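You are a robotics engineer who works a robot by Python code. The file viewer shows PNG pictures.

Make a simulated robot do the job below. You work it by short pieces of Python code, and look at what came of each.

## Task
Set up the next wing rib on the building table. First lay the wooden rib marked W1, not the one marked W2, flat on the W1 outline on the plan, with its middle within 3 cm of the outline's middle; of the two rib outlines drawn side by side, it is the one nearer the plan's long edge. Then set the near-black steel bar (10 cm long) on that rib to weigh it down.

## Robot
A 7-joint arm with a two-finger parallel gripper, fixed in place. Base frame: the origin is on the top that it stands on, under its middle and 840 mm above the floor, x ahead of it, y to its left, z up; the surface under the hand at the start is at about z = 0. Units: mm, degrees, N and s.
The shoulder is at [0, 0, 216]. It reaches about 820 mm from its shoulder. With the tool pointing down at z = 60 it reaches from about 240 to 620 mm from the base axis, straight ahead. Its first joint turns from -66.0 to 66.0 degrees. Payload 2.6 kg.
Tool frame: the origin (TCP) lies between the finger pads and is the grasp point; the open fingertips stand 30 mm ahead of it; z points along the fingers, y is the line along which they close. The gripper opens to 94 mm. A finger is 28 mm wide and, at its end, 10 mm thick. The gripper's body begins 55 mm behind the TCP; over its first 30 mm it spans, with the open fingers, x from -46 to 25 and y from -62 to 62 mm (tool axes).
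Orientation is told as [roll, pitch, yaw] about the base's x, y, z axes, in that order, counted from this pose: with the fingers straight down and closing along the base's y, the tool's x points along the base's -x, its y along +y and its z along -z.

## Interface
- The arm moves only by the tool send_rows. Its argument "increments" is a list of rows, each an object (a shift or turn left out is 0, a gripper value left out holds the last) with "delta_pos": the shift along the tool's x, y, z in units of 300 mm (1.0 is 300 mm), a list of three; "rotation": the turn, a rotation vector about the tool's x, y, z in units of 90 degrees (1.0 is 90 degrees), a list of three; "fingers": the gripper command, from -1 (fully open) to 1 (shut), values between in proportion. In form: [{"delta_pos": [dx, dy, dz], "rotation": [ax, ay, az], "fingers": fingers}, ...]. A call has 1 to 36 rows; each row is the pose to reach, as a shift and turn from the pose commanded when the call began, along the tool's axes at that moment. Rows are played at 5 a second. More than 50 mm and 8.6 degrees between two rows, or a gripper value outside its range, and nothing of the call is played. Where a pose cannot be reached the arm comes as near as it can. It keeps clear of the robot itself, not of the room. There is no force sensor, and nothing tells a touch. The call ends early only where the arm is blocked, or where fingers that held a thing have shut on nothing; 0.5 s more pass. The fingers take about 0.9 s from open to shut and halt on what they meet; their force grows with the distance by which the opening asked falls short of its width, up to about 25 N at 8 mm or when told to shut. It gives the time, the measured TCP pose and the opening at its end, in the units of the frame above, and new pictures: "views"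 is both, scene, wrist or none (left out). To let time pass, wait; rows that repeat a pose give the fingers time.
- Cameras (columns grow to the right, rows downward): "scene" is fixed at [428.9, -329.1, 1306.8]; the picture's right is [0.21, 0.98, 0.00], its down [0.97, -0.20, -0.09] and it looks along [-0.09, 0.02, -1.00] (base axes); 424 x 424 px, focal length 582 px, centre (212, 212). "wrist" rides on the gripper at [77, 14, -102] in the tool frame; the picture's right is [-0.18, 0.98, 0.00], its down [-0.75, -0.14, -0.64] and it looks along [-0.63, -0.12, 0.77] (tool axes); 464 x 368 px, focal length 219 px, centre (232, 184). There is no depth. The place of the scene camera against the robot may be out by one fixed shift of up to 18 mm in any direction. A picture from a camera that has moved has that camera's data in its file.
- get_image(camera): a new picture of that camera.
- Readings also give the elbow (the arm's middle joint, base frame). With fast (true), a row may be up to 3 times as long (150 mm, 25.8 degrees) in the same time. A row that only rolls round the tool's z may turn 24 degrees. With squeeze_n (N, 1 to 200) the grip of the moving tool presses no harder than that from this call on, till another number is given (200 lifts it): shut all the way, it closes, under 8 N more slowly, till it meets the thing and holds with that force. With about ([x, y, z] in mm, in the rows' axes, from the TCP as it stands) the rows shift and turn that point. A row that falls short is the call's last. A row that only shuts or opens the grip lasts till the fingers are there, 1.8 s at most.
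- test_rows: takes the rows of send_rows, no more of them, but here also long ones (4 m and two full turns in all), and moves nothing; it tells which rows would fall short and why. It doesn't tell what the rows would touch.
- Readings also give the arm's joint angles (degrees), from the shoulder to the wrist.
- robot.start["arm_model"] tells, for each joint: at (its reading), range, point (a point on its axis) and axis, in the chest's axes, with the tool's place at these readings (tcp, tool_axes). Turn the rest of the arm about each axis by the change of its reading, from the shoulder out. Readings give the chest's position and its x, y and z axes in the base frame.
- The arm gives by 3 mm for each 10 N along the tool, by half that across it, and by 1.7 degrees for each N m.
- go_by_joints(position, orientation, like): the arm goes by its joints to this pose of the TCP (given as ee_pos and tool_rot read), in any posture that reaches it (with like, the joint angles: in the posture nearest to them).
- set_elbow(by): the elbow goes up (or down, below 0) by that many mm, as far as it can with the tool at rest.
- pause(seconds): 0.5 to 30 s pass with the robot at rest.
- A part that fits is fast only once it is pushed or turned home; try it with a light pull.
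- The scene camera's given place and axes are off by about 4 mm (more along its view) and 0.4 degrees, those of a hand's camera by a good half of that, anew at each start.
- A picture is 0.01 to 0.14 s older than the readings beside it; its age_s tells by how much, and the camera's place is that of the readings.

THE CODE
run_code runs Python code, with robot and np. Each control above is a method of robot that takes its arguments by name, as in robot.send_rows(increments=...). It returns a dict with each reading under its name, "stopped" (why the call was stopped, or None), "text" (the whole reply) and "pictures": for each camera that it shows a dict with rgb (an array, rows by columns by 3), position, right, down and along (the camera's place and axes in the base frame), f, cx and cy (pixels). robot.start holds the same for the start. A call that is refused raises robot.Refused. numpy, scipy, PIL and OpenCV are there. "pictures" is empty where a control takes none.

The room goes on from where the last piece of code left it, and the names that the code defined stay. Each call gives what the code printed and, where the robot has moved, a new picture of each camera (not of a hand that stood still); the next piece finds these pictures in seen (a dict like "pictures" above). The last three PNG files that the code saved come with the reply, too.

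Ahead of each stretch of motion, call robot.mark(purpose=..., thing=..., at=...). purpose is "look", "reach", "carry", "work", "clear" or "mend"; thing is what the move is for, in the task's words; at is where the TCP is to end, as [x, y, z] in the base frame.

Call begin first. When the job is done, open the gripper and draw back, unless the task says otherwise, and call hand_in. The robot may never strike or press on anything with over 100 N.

Request:
begin()

```text
The code runs in /workdir/runs/start0.
time: 0.0
ee_pos: [293.1, -369.7, 243.4]
tool_rot: [0.0, 0.1, 0.0]
finger_gap: 93.9
joint angles: [49.5, 26.6, -3.0, 75.4, -26.5, 93.2, -80.4]
elbow: [103.4, -124.8, 480.5]
chest position: [0.3, 0.1, 215.6]
chest axes: [[1.0, 0.0004, 0.0], [-0.0004, 1.0, 0.0], [0.0, 0.0, 1.0]]
at 0 s; pictures: scene, wrist
```

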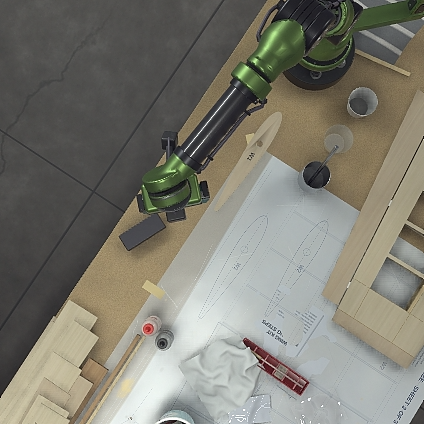

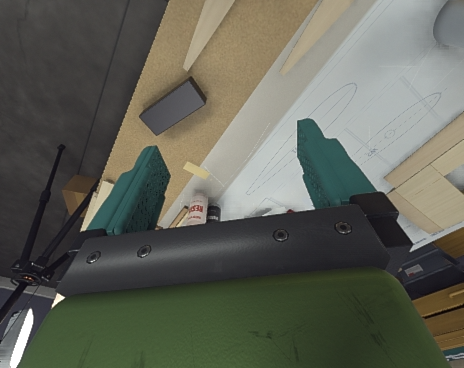

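```python
from PIL import Image
import cv2, json
print({k:(v if k!='pictures' else None) for k,v in robot.start.items()})
P=robot.start['pictures']
for k,p in P.items():
    print(k,{a:b for a,b in p.items() if a!='rgb'})
def up(img,box,s,name):
    im=Image.fromarray(np.asarray(img).astype(np.uint8)).crop(box)
    im=im.resize((im.width*s,im.height*s),Image.BICUBIC); im.save(name)
up(P['scene']['rgb'],(0,0,424,424),3,'s.png')
up(P['wrist']['rgb'],(0,0,464,368),3,'w.png')
up(P['scene']['rgb'],(110,90,350,330),5,'s2.png')
```

```text
{'stopped': None, 'text': 'time: 0.0\nee_pos: [293.1, -369.7, 243.4]\ntool_rot: [0.0, 0.1, 0.0]\nfinger_gap: 93.9\njoint angles: [49.5, 26.6, -3.0, 75.4, -26.5, 93.2, -80.4]\nelbow: [103.4, -124.8, 480.5]\nchest position: [0.3, 0.1, 215.6]\nchest axes: [[1.0, 0.0004, 0.0], [-0.0004, 1.0, 0.0], [0.0, 0.0, 1.0]]', 'time': 0.0, 'ee_pos': [293.1, -369.7, 243.4], 'tool_rot': [0.0, 0.1, 0.0], 'finger_gap': 93.9, 'joint angles': [49.5, 26.6, -3.0, 75.4, -26.5, 93.2, -80.4], 'elbow': [103.4, -124.8, 480.5], 'chest position': [0.3, 0.1, 215.6], 'chest axes': [[1.0, 0.0004, 0.0], [-0.0004, 1.0, 0.0], [0.0, 0.0, 1.0]], 'pictures': None, 'arm_model': {'at': [49.5, 26.6, -3.01, 75.44, -26.51, 93.22, -80.38], 'range': [[-64.0, 64.0], [-84.0, 118.0], [-147.0, 147.0], [2.0, 147.0], [-164.0, 164.0], [-164.0, 164.0], [-172.0, 172.0]], 'point': [[0.0, 0.0, -116.0], [0.0, 0.0, 0.0], [27.0, -31.7, 83.2], [105.1, -125.3, 264.8], [168.3, -206.5, 271.3], [293.9, -370.0, 227.5], [293.9, -370.0, 162.5]], 'axis': [[0.0, 0.0, -1.0], [0.7604, 0.6495, 0.0], [0.2908, -0.3404, 0.8942], [0.7899, 0.6128, -0.0235], [0.5957, -0.7758, -0.208], [0.8537, 0.1449, -0.5002], [0.0, -0.0001, -1.0]], 'slides': [False, False, False, False, False, False, False], 'tcp': [293.9, -370.0, 27.5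], 'tool_axes': [[-1.0, -0.0004, 0.0], [-0.0004, 1.0, -0.0001], [0.0, -0.0001, -1.0]]}}
scene {'position': array([ 428.9, -329.1, 1306.8]), 'right': array([0.2058, 0.9786, 0.    ]), 'down': array([ 0.9747, -0.205 , -0.0887]), 'along': array([-0.0868,  0.0182, -0.9961]), 'f': 582.5, 'cx': 212.0, 'cy': 212.0, 'age_s': 0.036}
wrist {'position': array([ 216.6, -356. ,  346. ]), 'right': array([ 1.817e-01,  9.833e-01, -7.000e-04]), 'down': array([ 0.7533, -0.1388,  0.6429]), 'along': array([ 0.6321, -0.1174, -0.766 ]), 'f': 219.3, 'cx': 232.0, 'cy': 184.0, 'age_s': 0.028}
at 0 s; pictures: s.png, w.png, s2.png
```

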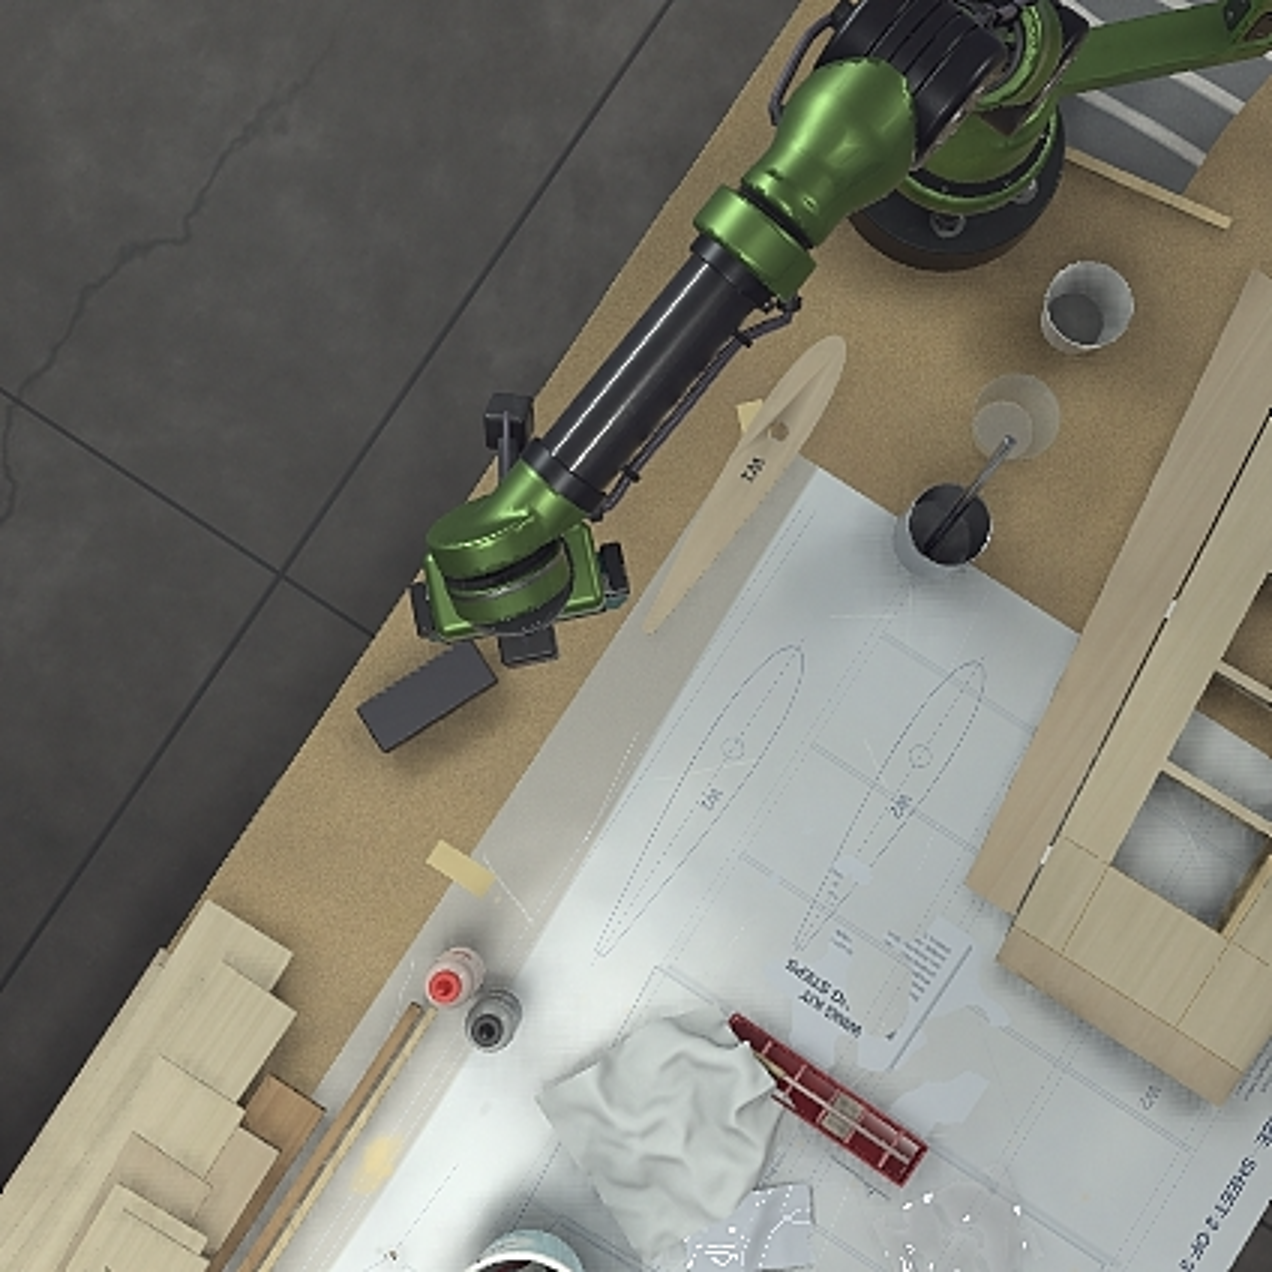

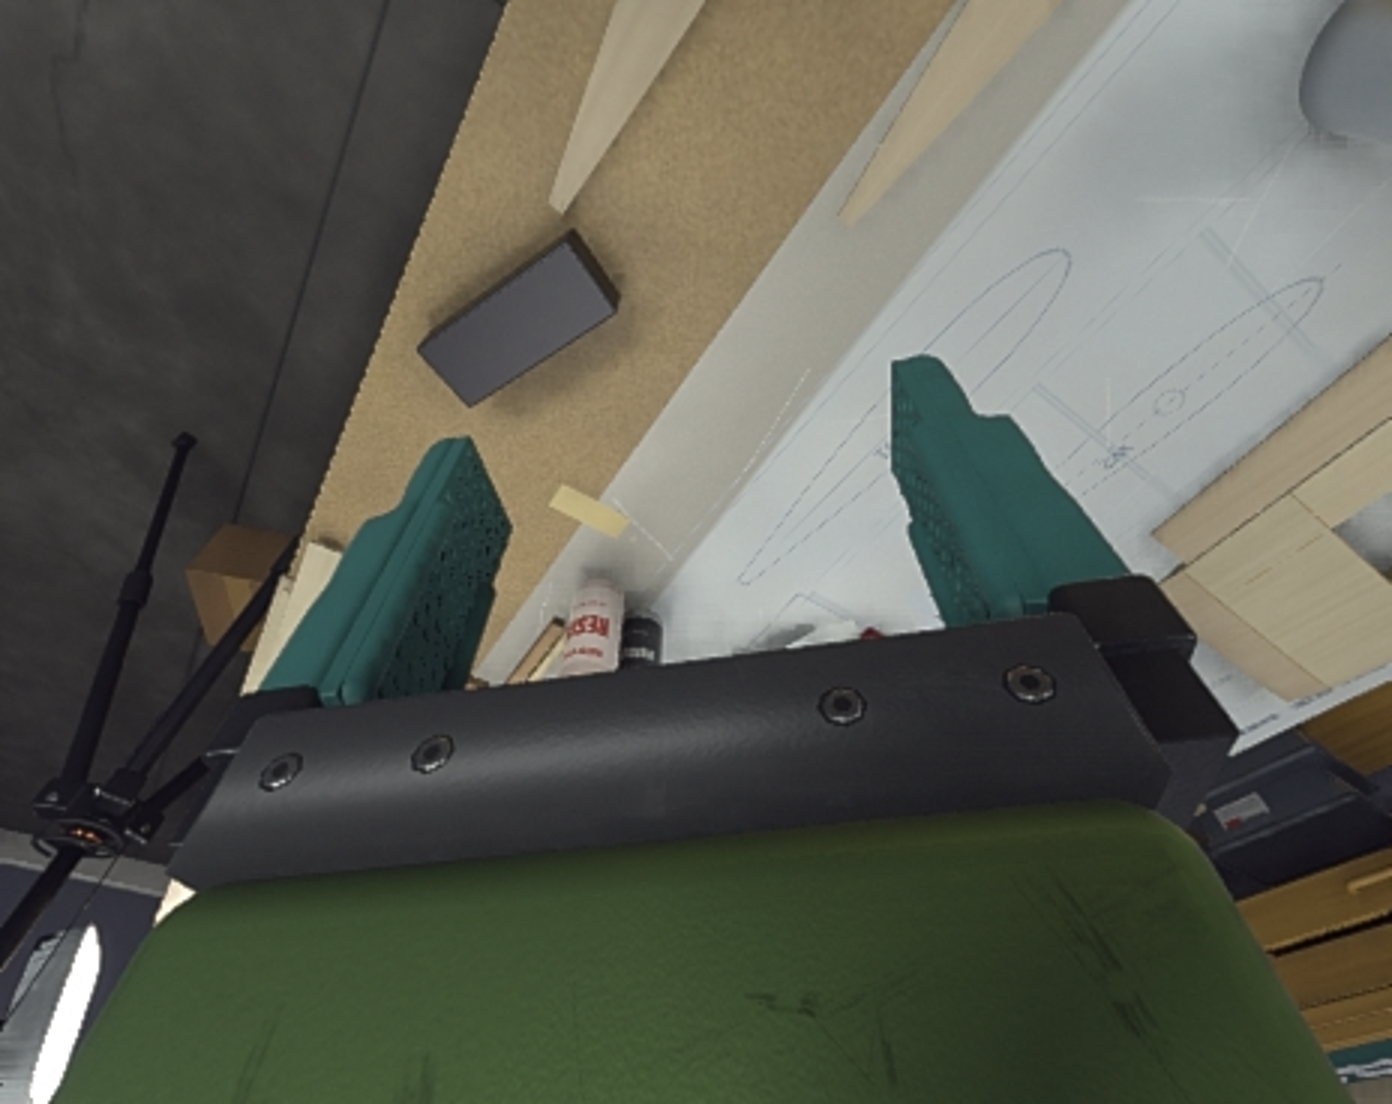

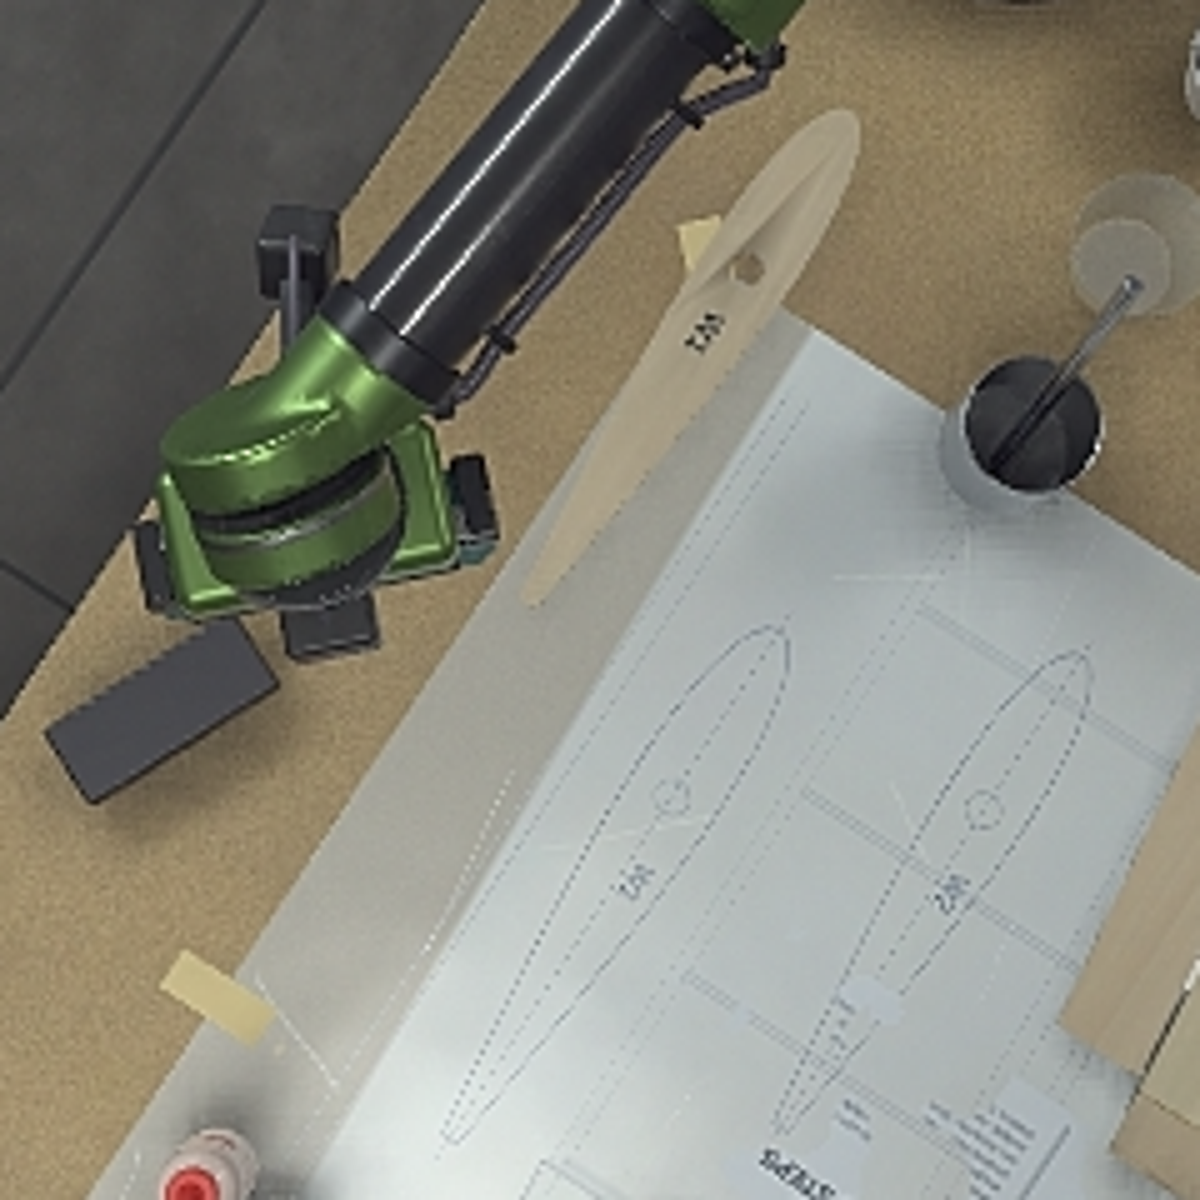

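```python
def avg(cam,n=8):
    L=[]
    for i in range(n):
        r=robot.get_image(camera=cam); p=r['pictures'][cam]; L.append(p['rgb'].astype(float))
    q=dict(p); q['rgb']=np.mean(L,0); q['sd']=np.std(L,0).mean()
    return q
S0=avg('scene',8); W0=avg('wrist',6)
print(S0['sd'],W0['sd'])
def upr(img,c,half,s,ang,name):
    M=cv2.getRotationMatrix2D((float(c[0]),float(c[1])),ang,s)
    M[0,2]+=half*s-c[0]; M[1,2]+=half*s-c[1]
    o=cv2.warpAffine(np.asarray(img).astype(np.float32),M,(2*half*s,2*half*s),flags=cv2.INTER_LANCZOS4)
    o=np.clip(o,0,255).astype(np.uint8)
    if name: Image.fromarray(o).save(name)
    return o
a=[upr(S0['rgb'],c,14,14,122,None) for c in [(250.5,156),(236.5,266),(299.5,268.5)]]
Image.fromarray(np.hstack(a)).save('lab.png')
up(S0['rgb'],(195,100,295,220),10,'rib.png')
```

```text
0.6991087154724812 5.114841743512216
at 0 s; pictures: lab.png, rib.png
```

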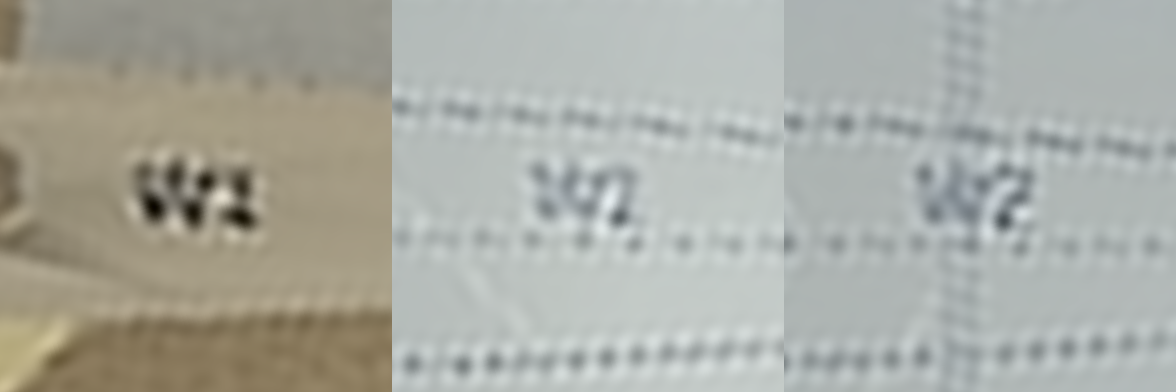

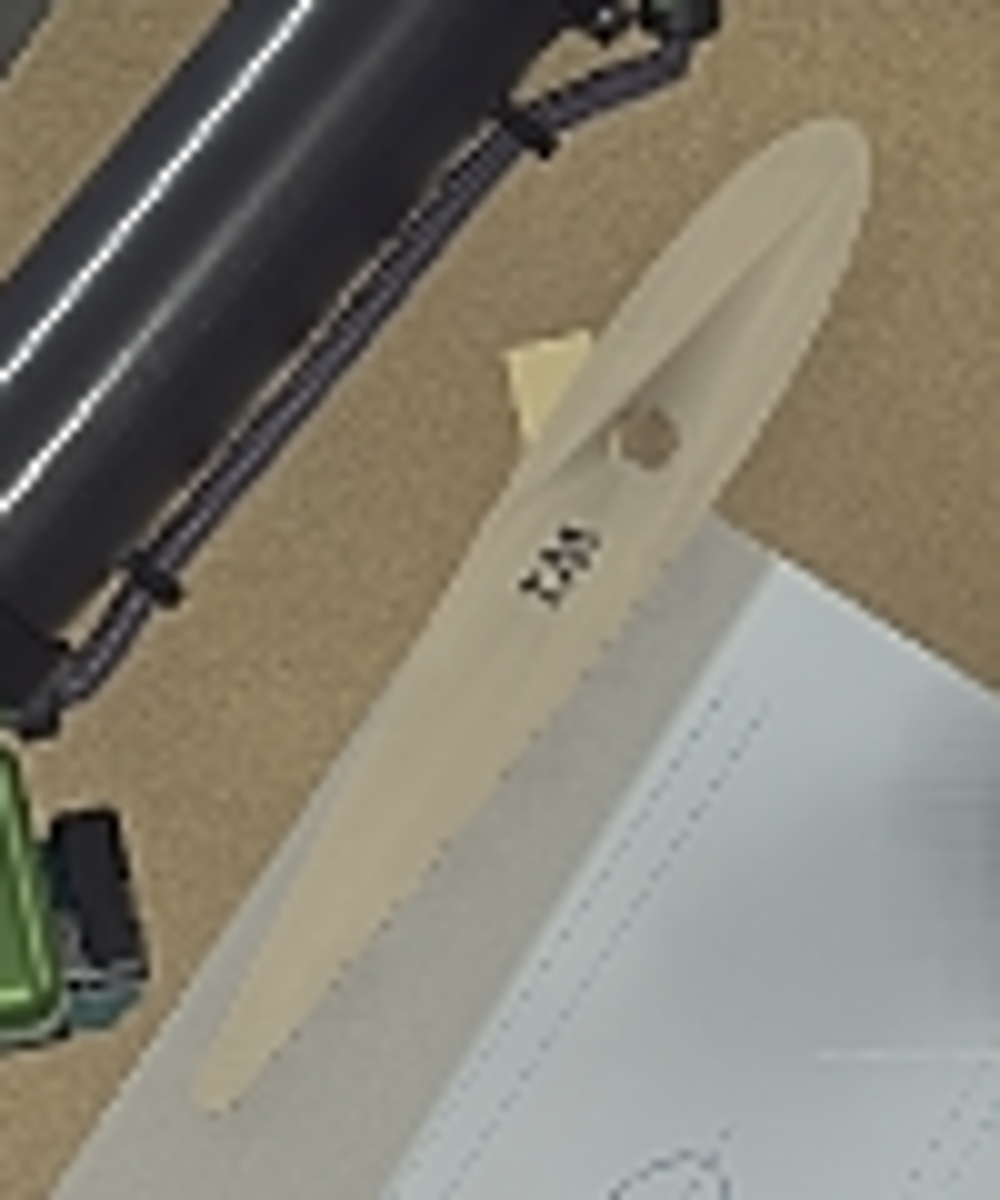

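```python
def ray(p,u,v):
    d=np.array(p['along'])+np.array(p['right'])*(u-p['cx'])/p['f']+np.array(p['down'])*(v-p['cy'])/p['f']
    return np.array(p['position'],float),d/np.linalg.norm(d)
def onz(p,u,v,z=0):
    o,d=ray(p,u,v); return o+d*(z-o[2])/d[2]
def proj(p,X):
    X=np.asarray(X,float)-p['position']
    z=X@p['along']; return np.stack([p['cx']+p['f']*(X@p['right'])/z,p['cy']+p['f']*(X@p['down'])/z],-1)
def tri(obs):
    A=np.zeros((3,3));b=np.zeros(3);R=[]
    for p,u,v in obs:
        o,d=ray(p,u,v);M=np.eye(3)-np.outer(d,d);A+=M;b+=M@o;R.append((o,M))
    X=np.linalg.solve(A,b); return X,[round(float(np.linalg.norm(M@(X-o))),1) for o,M in R]
def ortho(p,x0,x1,y0,y1,z=0,s=2,grid=50):
    xs=np.arange(x0,x1,1/s)+0.5/s; ys=np.arange(y0,y1,1/s)+0.5/s
    X,Y=np.meshgrid(xs,ys,indexing='ij')
    uv=proj(p,np.stack([X,Y,np.full_like(X,z)],-1))-0.5
    o=cv2.remap(np.asarray(p['rgb']).astype(np.float32),uv[...,0].astype(np.float32),uv[...,1].astype(np.float32),cv2.INTER_CUBIC)
    o=np.ascontiguousarray(np.clip(o,0,255).astype(np.uint8))
    if grid:
        for x in range(int(np.ceil(x0/grid))*grid,x1,grid):
            cv2.putText(o,str(x),(2,int((x-x0)*s)+4),0,0.4,(255,0,0),1)
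            for y in range(int(np.ceil(y0/grid))*grid,y1,grid):
                cv2.drawMarker(o,(int((y-y0)*s),int((x-x0)*s)),(255,0,0),cv2.MARKER_CROSS,6,1)
        for y in range(int(np.ceil(y0/grid))*grid,y1,grid):
            cv2.putText(o,str(y),(int((y-y0)*s)-15,12),0,0.4,(255,0,0),1)
    return o
np.set_printoptions(precision=1,suppress=True)
pts={'rib nose':(195+85.5,100+12.2),'rib tail':(195+20.8,100+110.8),'rib hole':(195+64.7,100+43.7),
'out nose':(110+778/5,90+626/5),'out tail':(110+450/5,90+1143/5),'out hole':(110+672/5,90+797/5),
'o2 nose':(110+1080/5,90+650/5),'o2 tail':(110+780/5,90+1133/5),'o2 hole':(110+984/5,90+810/5)}
for k,v in pts.items(): print(k,onz(S0,*v,0))
wp={'rib tail':(846/3,220/3),'out nose':(1066/3,251/3),'out tail':(741/3,583/3),'o2 nose':(1321/3,280/3),'o2 hole':(1169/3,402/3)}
for k,v in wp.items(): print(k,onz(W0,*v,0),tri([(S0,*pts[k]),(W0,*v)]))
for a,b in [((110+46/5,90+735/5),(418/3,349/3)),((110+93/5,90+804/5),(470/3,407/3)),((110+279/5,90+684/5),(617/3,313/3))]:
    print('bar',tri([(S0,*a),(W0,*b)]))
Image.fromarray(ortho(S0,80,620,-500,0,0,2)).save('os.png')
Image.fromarray(ortho(W0,80,620,-500,0,0,2)).save('ow.png')
```

```text
rib nose [ 123.  -104.7    0. ]
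rib tail [ 314.1 -296.3    0. ]
rib hole [ 184.7 -166.9    0. ]
out nose [ 346.9 -188.6    0. ]
out tail [ 541.6 -380.1    0. ]
out hole [ 412.2 -251.5    0. ]
o2 nose [385.5 -58.    0. ]
o2 tail [ 567.5 -236.     0. ]
o2 hole [ 446.7 -116.1    0. ]
rib tail [ 309.7 -299.9    0. ] (array([ 313.2, -296.8,  -14.2]), [0.9, 0.9])
out nose [ 343.7 -193.2    0. ] (array([ 346.8, -188.1,   -9.5]), [0.7, 0.7])
out tail [ 536.4 -382.7    0. ] (array([ 542.1, -381.7,   -6.2]), [1.4, 1.4])
o2 nose [381.9 -63.1   0. ] (array([385.4, -56.5,  -7.5]), [0.2, 0.2])
o2 hole [ 440.5 -120.6    0. ] (array([ 446.7, -114.4,   -9.3]), [0.2, 0.2])
bar (array([ 327.2, -519.5,   20.3]), [2.5, 2.5])
bar (array([ 361.7, -505. ,   22.7]), [2.6, 2.6])
bar (array([ 327.2, -414.5,   19.1]), [2.1, 2.1])
at 0 s; pictures: os.png, ow.png
```

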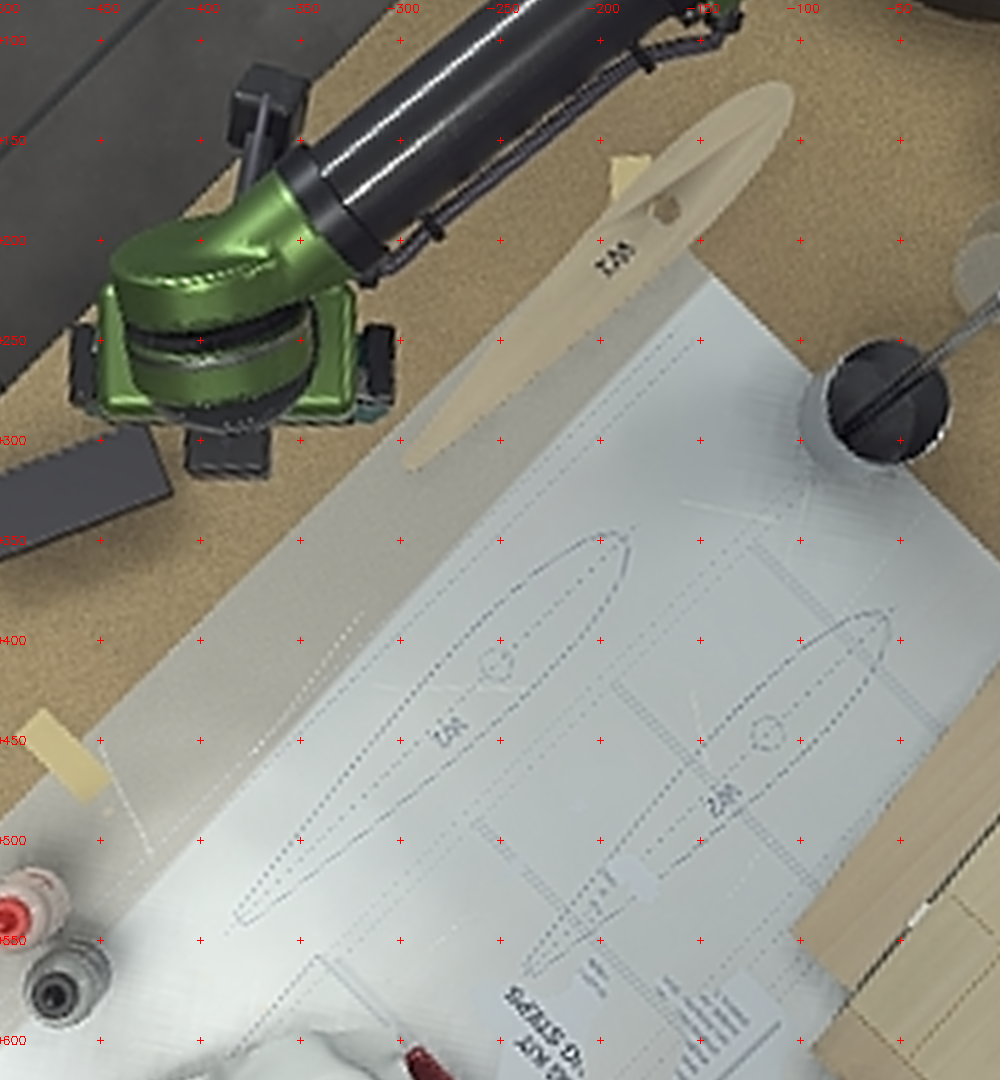

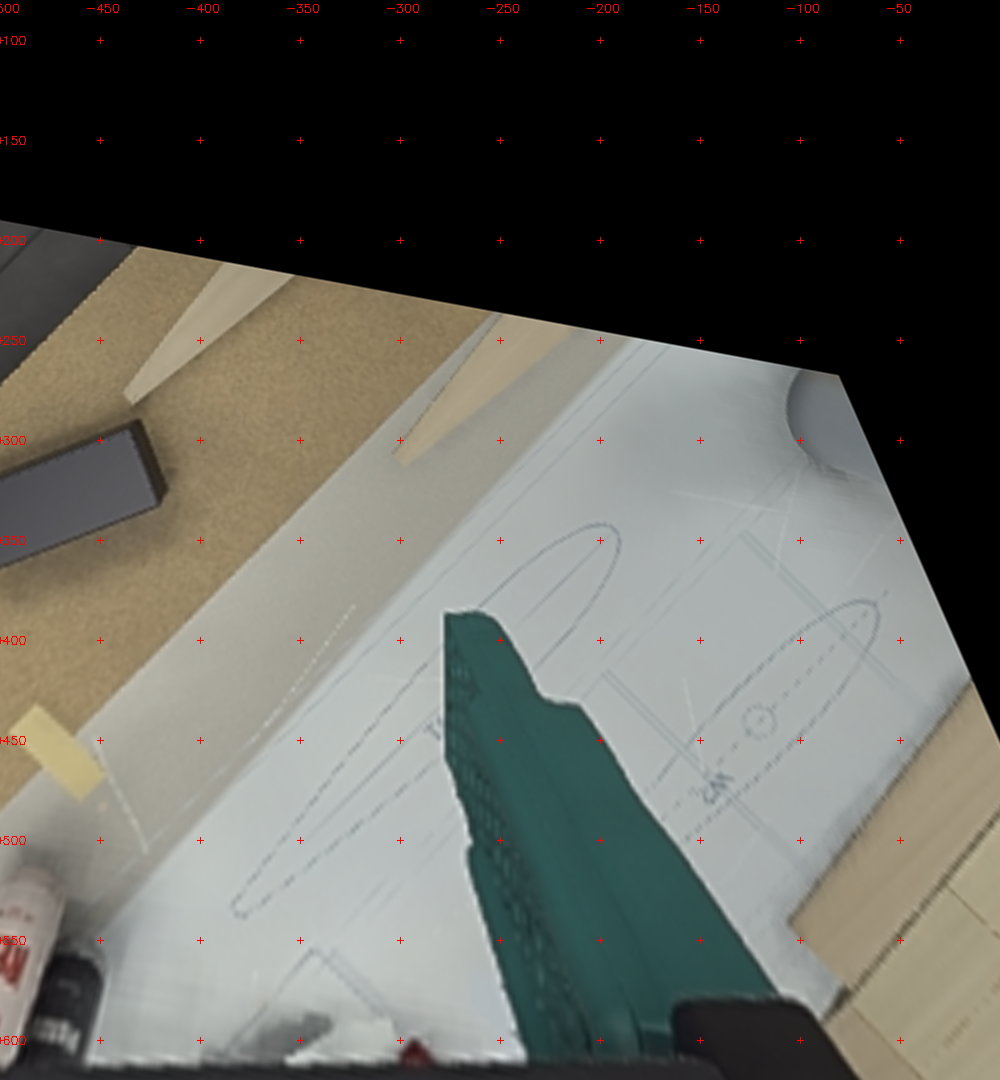

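```python
from scipy.spatial.transform import Rotation as Rot, Slerp
from scipy.interpolate import CubicSpline
R0=np.diag([-1.,1,-1])
def Rof(rpy): return Rot.from_euler('xyz',rpy,degrees=True).as_matrix()@R0
cmd={'p':np.array([293.5,-369.8,243.3]),'R':Rof([0,0,0]),'f':-1.0}
def fcmd(gap): return float(np.clip(1-2*gap/94,-1,1))
def rows_from(poses):
    rows=[]
    for p,R,f in poses:
        r={'delta_pos':[float(x) for x in cmd['R'].T@(p-cmd['p'])/300],
           'rotation':[float(x) for x in Rot.from_matrix(cmd['R'].T@R).as_rotvec(degrees=True)/90]}
        if f is not None: r['fingers']=float(f)
        rows.append(r)
    return rows
def bez(C,t):
    C=[np.array(c,float) for c in C]
    while len(C)>1: C=[a*(1-t)+b*t for a,b in zip(C[:-1],C[1:])]
    return C[0]
def path(ctrl,rpy,n,f=None,rot_win=(0,1),f_win=(0,1),start=None):
    p0,Ra,f0=start if start else (cmd['p'],cmd['R'],cmd['f'])
    C=[p0]+list(ctrl); T=np.linspace(0,1,400); Pp=np.array([bez(C,t) for t in T])
    L=np.r_[0,np.cumsum(np.linalg.norm(np.diff(Pp,axis=0),axis=1))]
    Rb=Rof(rpy); rv=Rot.from_matrix(Ra.T@Rb).as_rotvec(); out=[]
    for i in range(1,n+1):
        s=0.5-0.5*np.cos(np.pi*i/n)
        p=bez(C,np.interp(s*L[-1],L,T))
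        w=np.clip((s-rot_win[0])/(rot_win[1]-rot_win[0]),0,1)
        wf=np.clip((s-f_win[0])/(f_win[1]-f_win[0]),0,1)
        out.append((p,Ra@Rot.from_rotvec(rv*w).as_matrix(),None if f is None else f0+(f-f0)*wf))
    return out
def steps(poses):
    pp,RR=cmd['p'],cmd['R'];o=[]
    for p,R,f in poses:
        o.append((round(float(np.linalg.norm(p-pp)),1),round(float(np.degrees(Rot.from_matrix(RR.T@R).magnitude())),1)));pp,RR=p,R
    return o
def play(poses,**kw):
    r=robot.send_rows(increments=rows_from(poses),**kw)
    print(r['text'])
    if r['stopped'] is None:
        cmd['p'],cmd['R']=poses[-1][0].copy(),poses[-1][1].copy()
        for p in poses:
            if p[2] is not None: cmd['f']=p[2]
    else: print('STOPPED',r['stopped'])
    return r
A=path([(235,-250,225),(201,-191,170),(201,-191,105)],[0,0,-45],11,f=fcmd(76))
print(steps(A))
B=path([(201,-191,32)],[0,0,-45],4,start=(A[-1][0],A[-1][1],0))
print(robot.test_rows(increments=rows_from(A+B))['text'])
```

```text
[(5.4, 0.9), (15.7, 2.7), (24.7, 4.2), (31.7, 5.4), (36.2, 6.1), (37.7, 6.4), (36.1, 6.1), (31.6, 5.4), (24.6, 4.2), (15.7, 2.7), (5.4, 0.9)]
every row is in reach
at 0 s; pictures: scene, wrist
```

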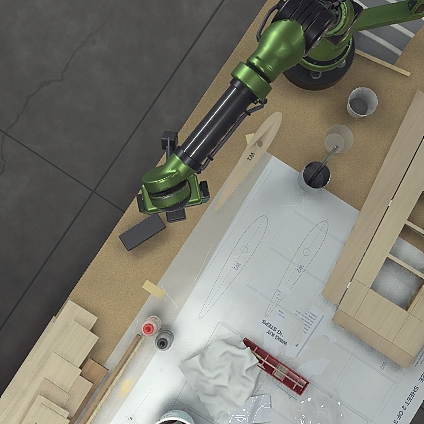

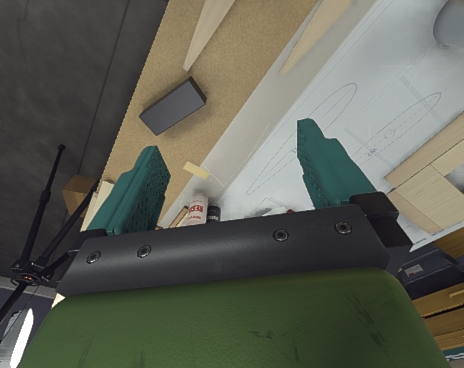

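```python
robot.mark(purpose='reach',thing='wooden rib marked W1',at=[201,-191,32])
r=play(A)
S1=avg('scene',4); W1=avg('wrist',8)
up(W1['rgb'],(0,0,464,368),3,'w.png')
up(S1['rgb'],(100,60,350,330),4,'s.png')
Image.fromarray(ortho(W1,100,400,-400,-80,0,3)).save('ow.png')
print({a:b for a,b in W1.items() if a!='rgb'})
```

```text
time: 2.7
ee_pos: [202.3, -191.4, 106.7]
tool_rot: [-0.2, 0.2, -45.2]
finger_gap: 77.2
joint angles: [39.3, 5.2, -4.3, 134.1, -12.1, 47.6, -11.1]
elbow: [40.9, -37.5, 519.7]
joints allow a turn about the tool's z of: [180.0, -160.0]
chest position: [0.3, 0.1, 215.6]
chest axes: [[1.0, 0.0, 0.0], [0.0, 1.0, 0.0], [0.0, 0.0, 1.0]]
{'position': array([ 158. , -128.1,  209.1]), 'right': array([ 0.8,  0.6, -0. ]), 'down': array([ 0.4, -0.6,  0.6]), 'along': array([ 0.4, -0.5, -0.8]), 'f': 219.3, 'cx': 232.0, 'cy': 184.0, 'age_s': 0.028, 'sd': np.float64(5.860732508101964)}
at 3 s; pictures: scene, wrist, w.png, s.png, ow.png
```

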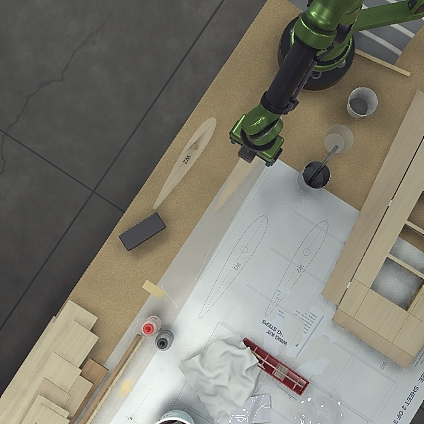

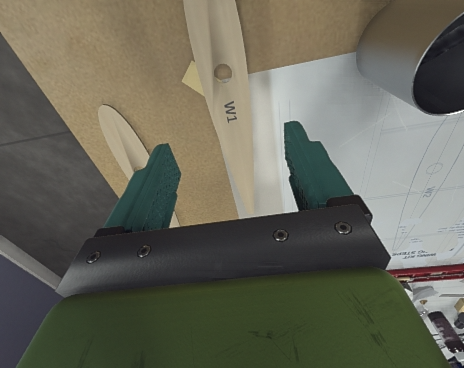

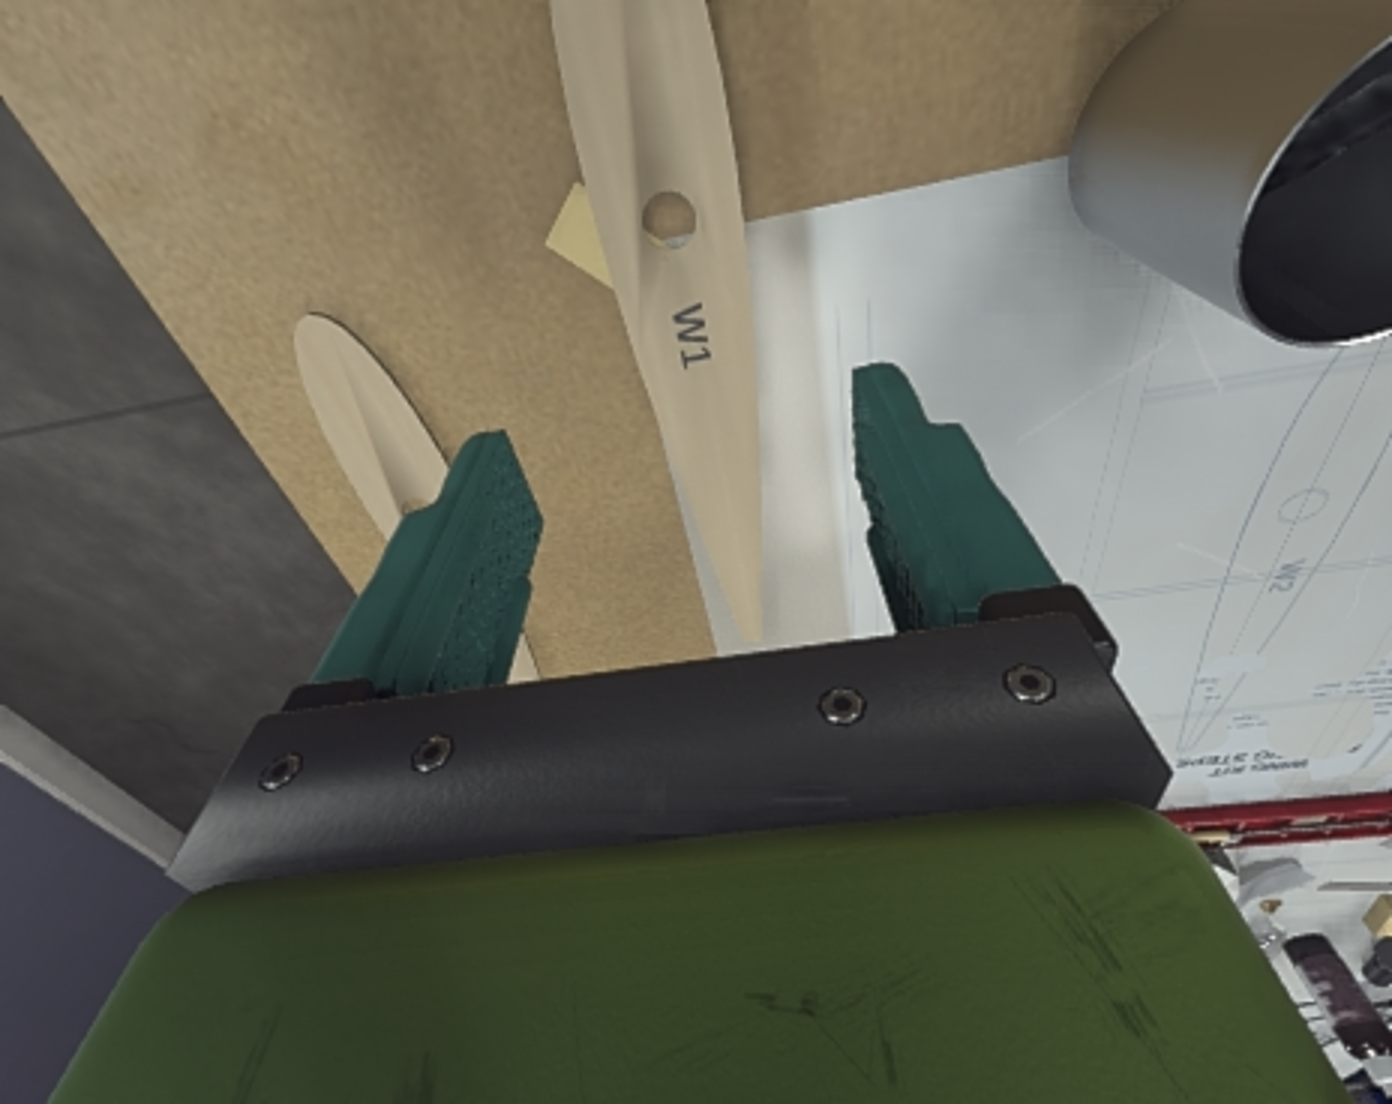

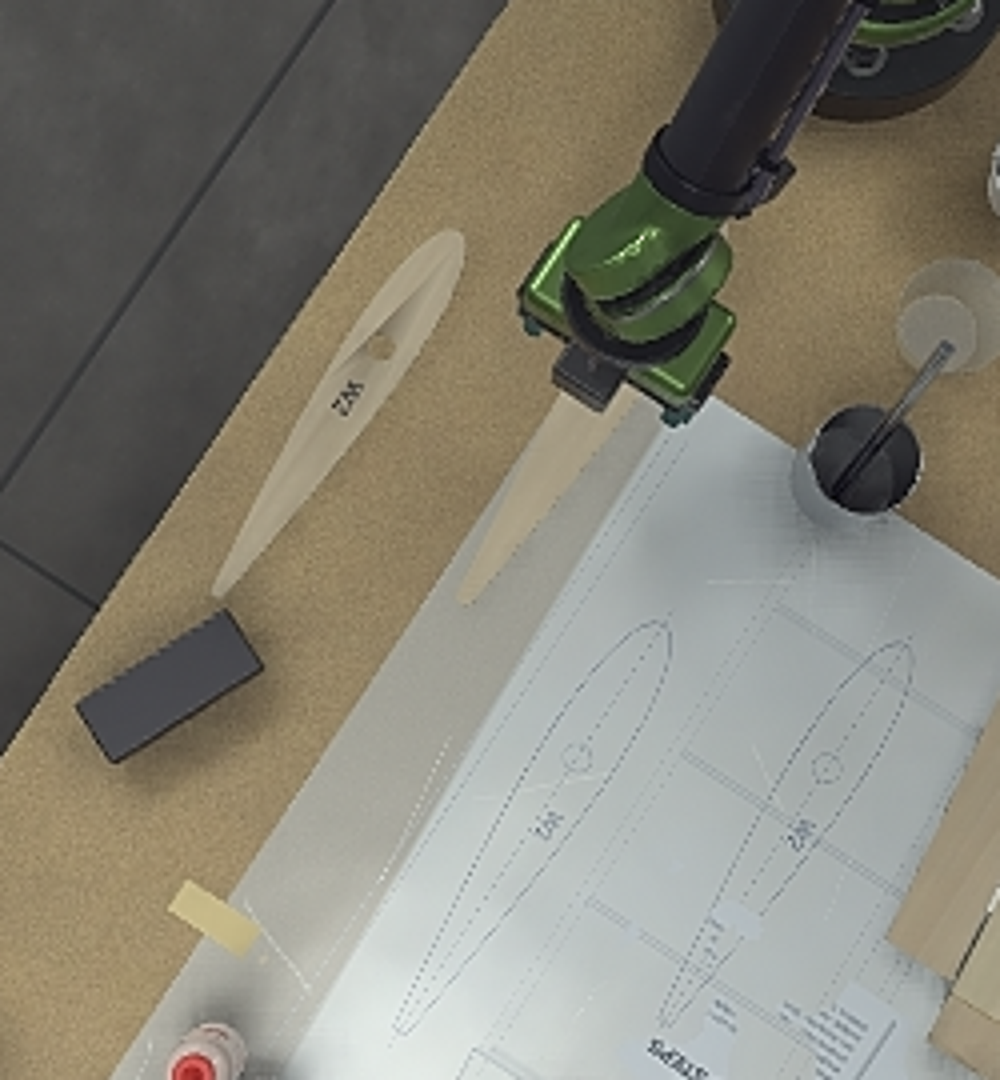

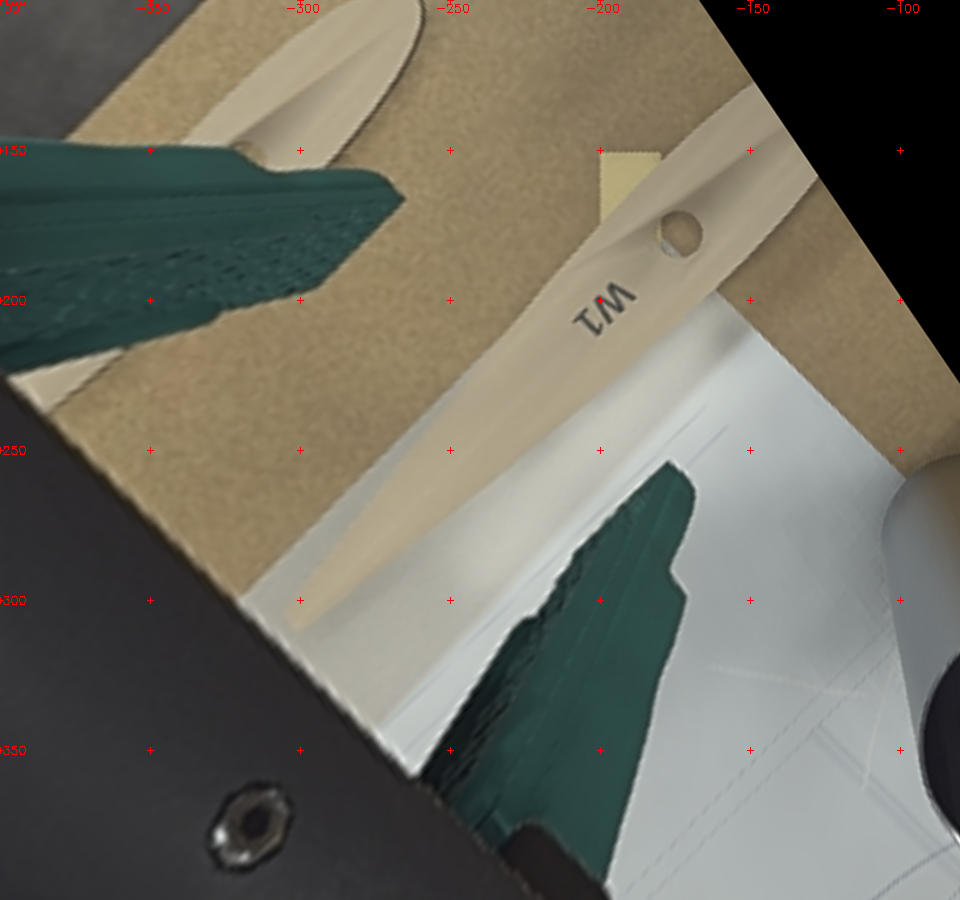

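```python
W1=avg('wrist',24)
up(W1['rgb'],(85,95,165,185),12,'a.png')
up(W1['rgb'],(175,0,265,105),10,'b.png')
up(W0['rgb'],(130,0,330,145),6,'c.png')
print(np.round(W1['position'],2).tolist(),W1['along'].tolist())
```

```text
[158.0, -128.1, 209.1] [0.3571, -0.5324, -0.7675]
at 3 s; pictures: a.png, b.png, c.png
```

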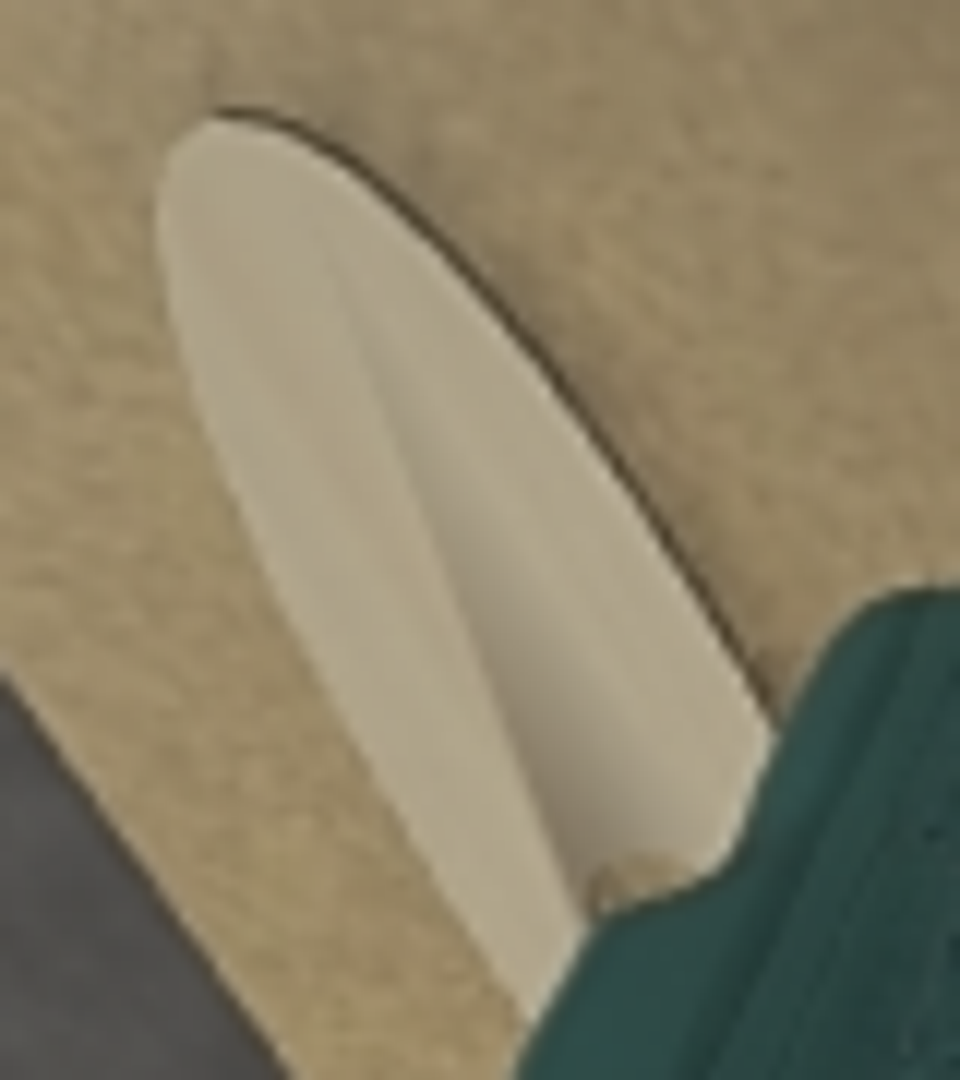

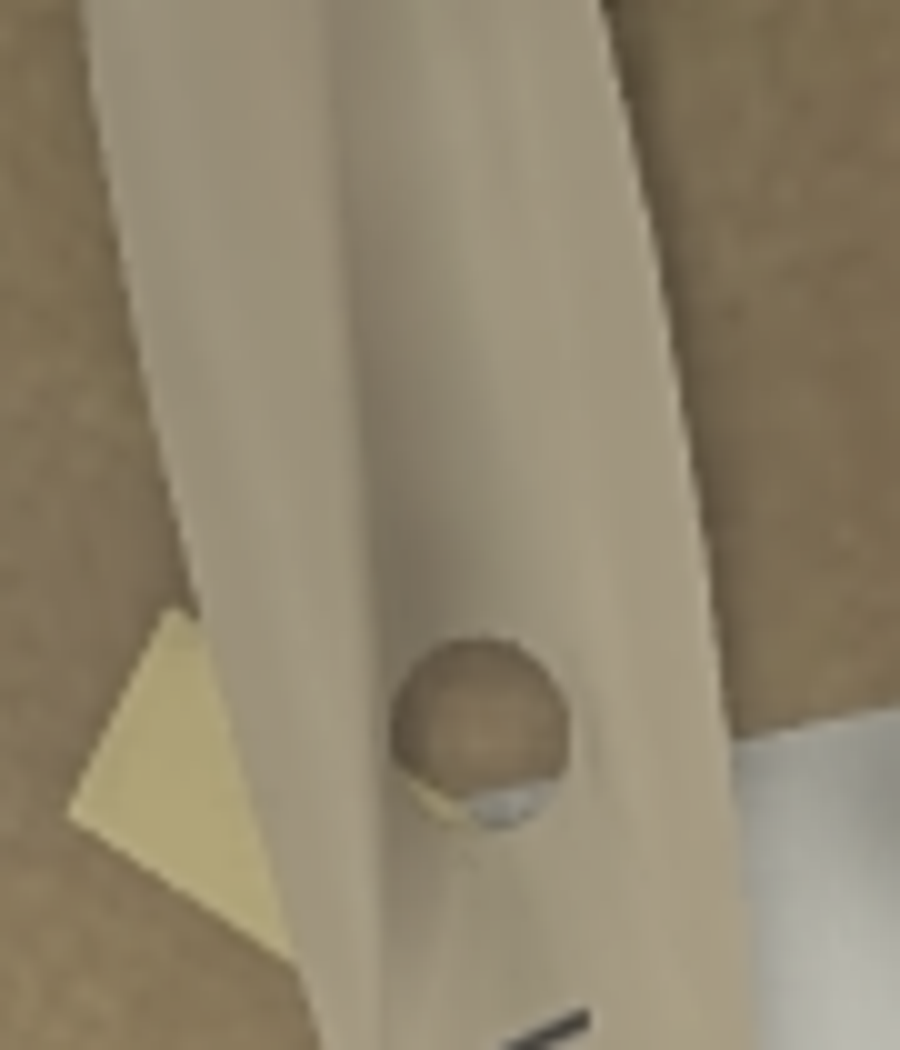

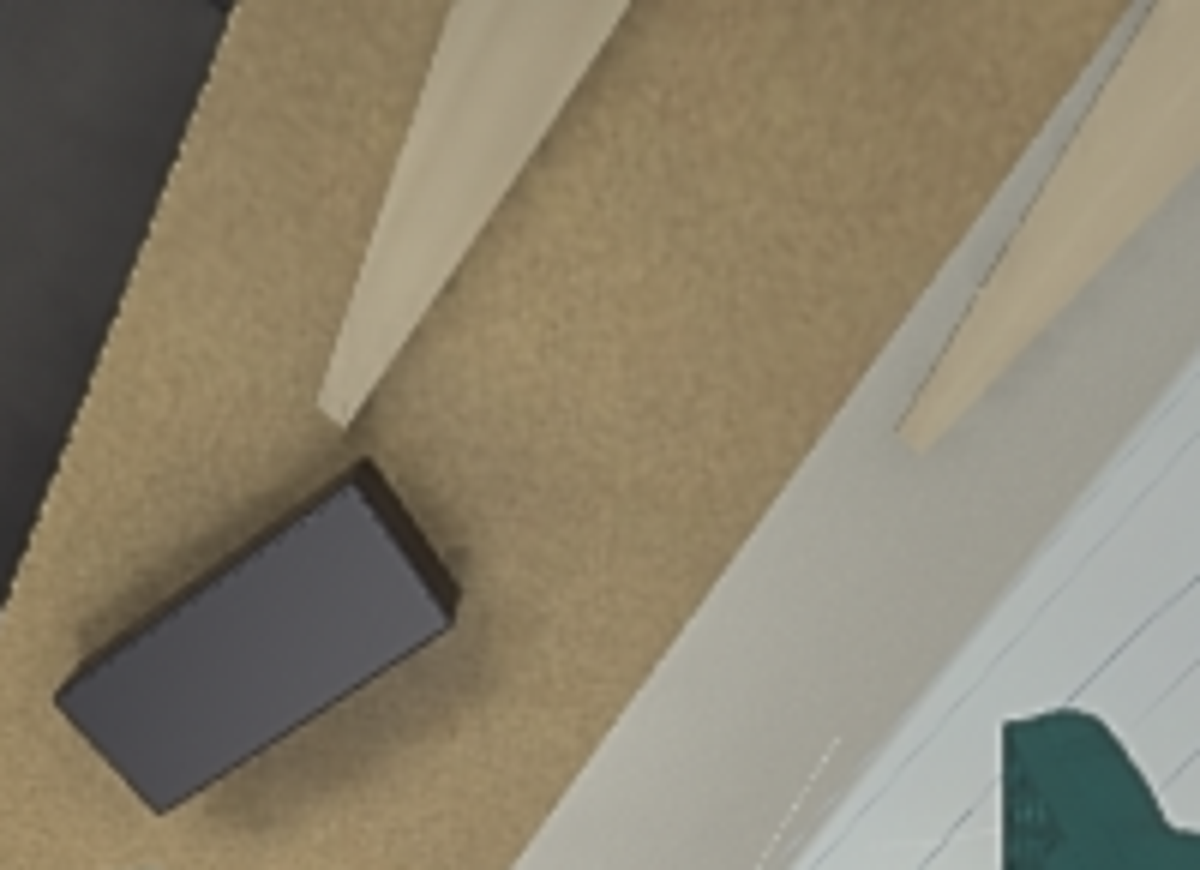

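```python
np.set_printoptions(precision=2,suppress=True)
X=onz(W1,85+400/12,95+210/12,0); print(X, proj(W1,X+[0,0,3])-proj(W1,X))
g=W1['rgb'].mean(2)
for u in (106,110,114,118): print(u,np.round(g[100:118,u]))
def fk(q):
    m=robot.start['arm_model']; T=np.eye(4)
    for a,qq,pt,ax in zip(m['at'],q,m['point'],m['axis']):
        R=Rot.from_rotvec(np.radians(qq-a)*np.array(ax)/np.linalg.norm(ax)).as_matrix()
        M=np.eye(4);M[:3,:3]=R;M[:3,3]=np.array(pt)-R@np.array(pt);T=T@M
    return T[:3,:3]@np.array(m['tcp'])+T[:3,3]+[0,0,216]
print(fk(r['joint angles']),fk(robot.start['joint angles']))
def enh(o):
    g=o.astype(np.float32).mean(2); h=g-cv2.GaussianBlur(g,(0,0),12); return np.clip(128+h*7,0,255).astype(np.uint8)
box=(220,580,-330,-20)
O=[enh(ortho(p,*box,0,3,None)) for p in (W0,W1,S1)]
for i,o in enumerate(O): Image.fromarray(o).save(f'o{i}.png')
```

```text
[ 112.23 -260.74    0.  ] [-1.25  1.21]
106 [127. 126. 126. 127.  80. 117. 163. 158. 156. 157. 157. 157. 157. 157.
 157. 156. 156. 155.]
110 [127. 121. 117. 118. 118.  93.  76. 150. 162. 157. 156. 156. 155. 156.
 156. 157. 157. 157.]
114 [120. 118. 119. 118. 116. 113. 113. 104.  62. 104. 163. 162. 157. 157.
 157. 157. 158. 157.]
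118 [124. 124. 126. 124. 123. 123. 123. 120. 116. 116. 116.  80.  69. 134.
 161. 158. 156. 156.]
[ 201.64 -191.77  105.35] [ 294.1  -370.12  243.71]
at 3 s; pictures: o0.png, o1.png, o2.png
```

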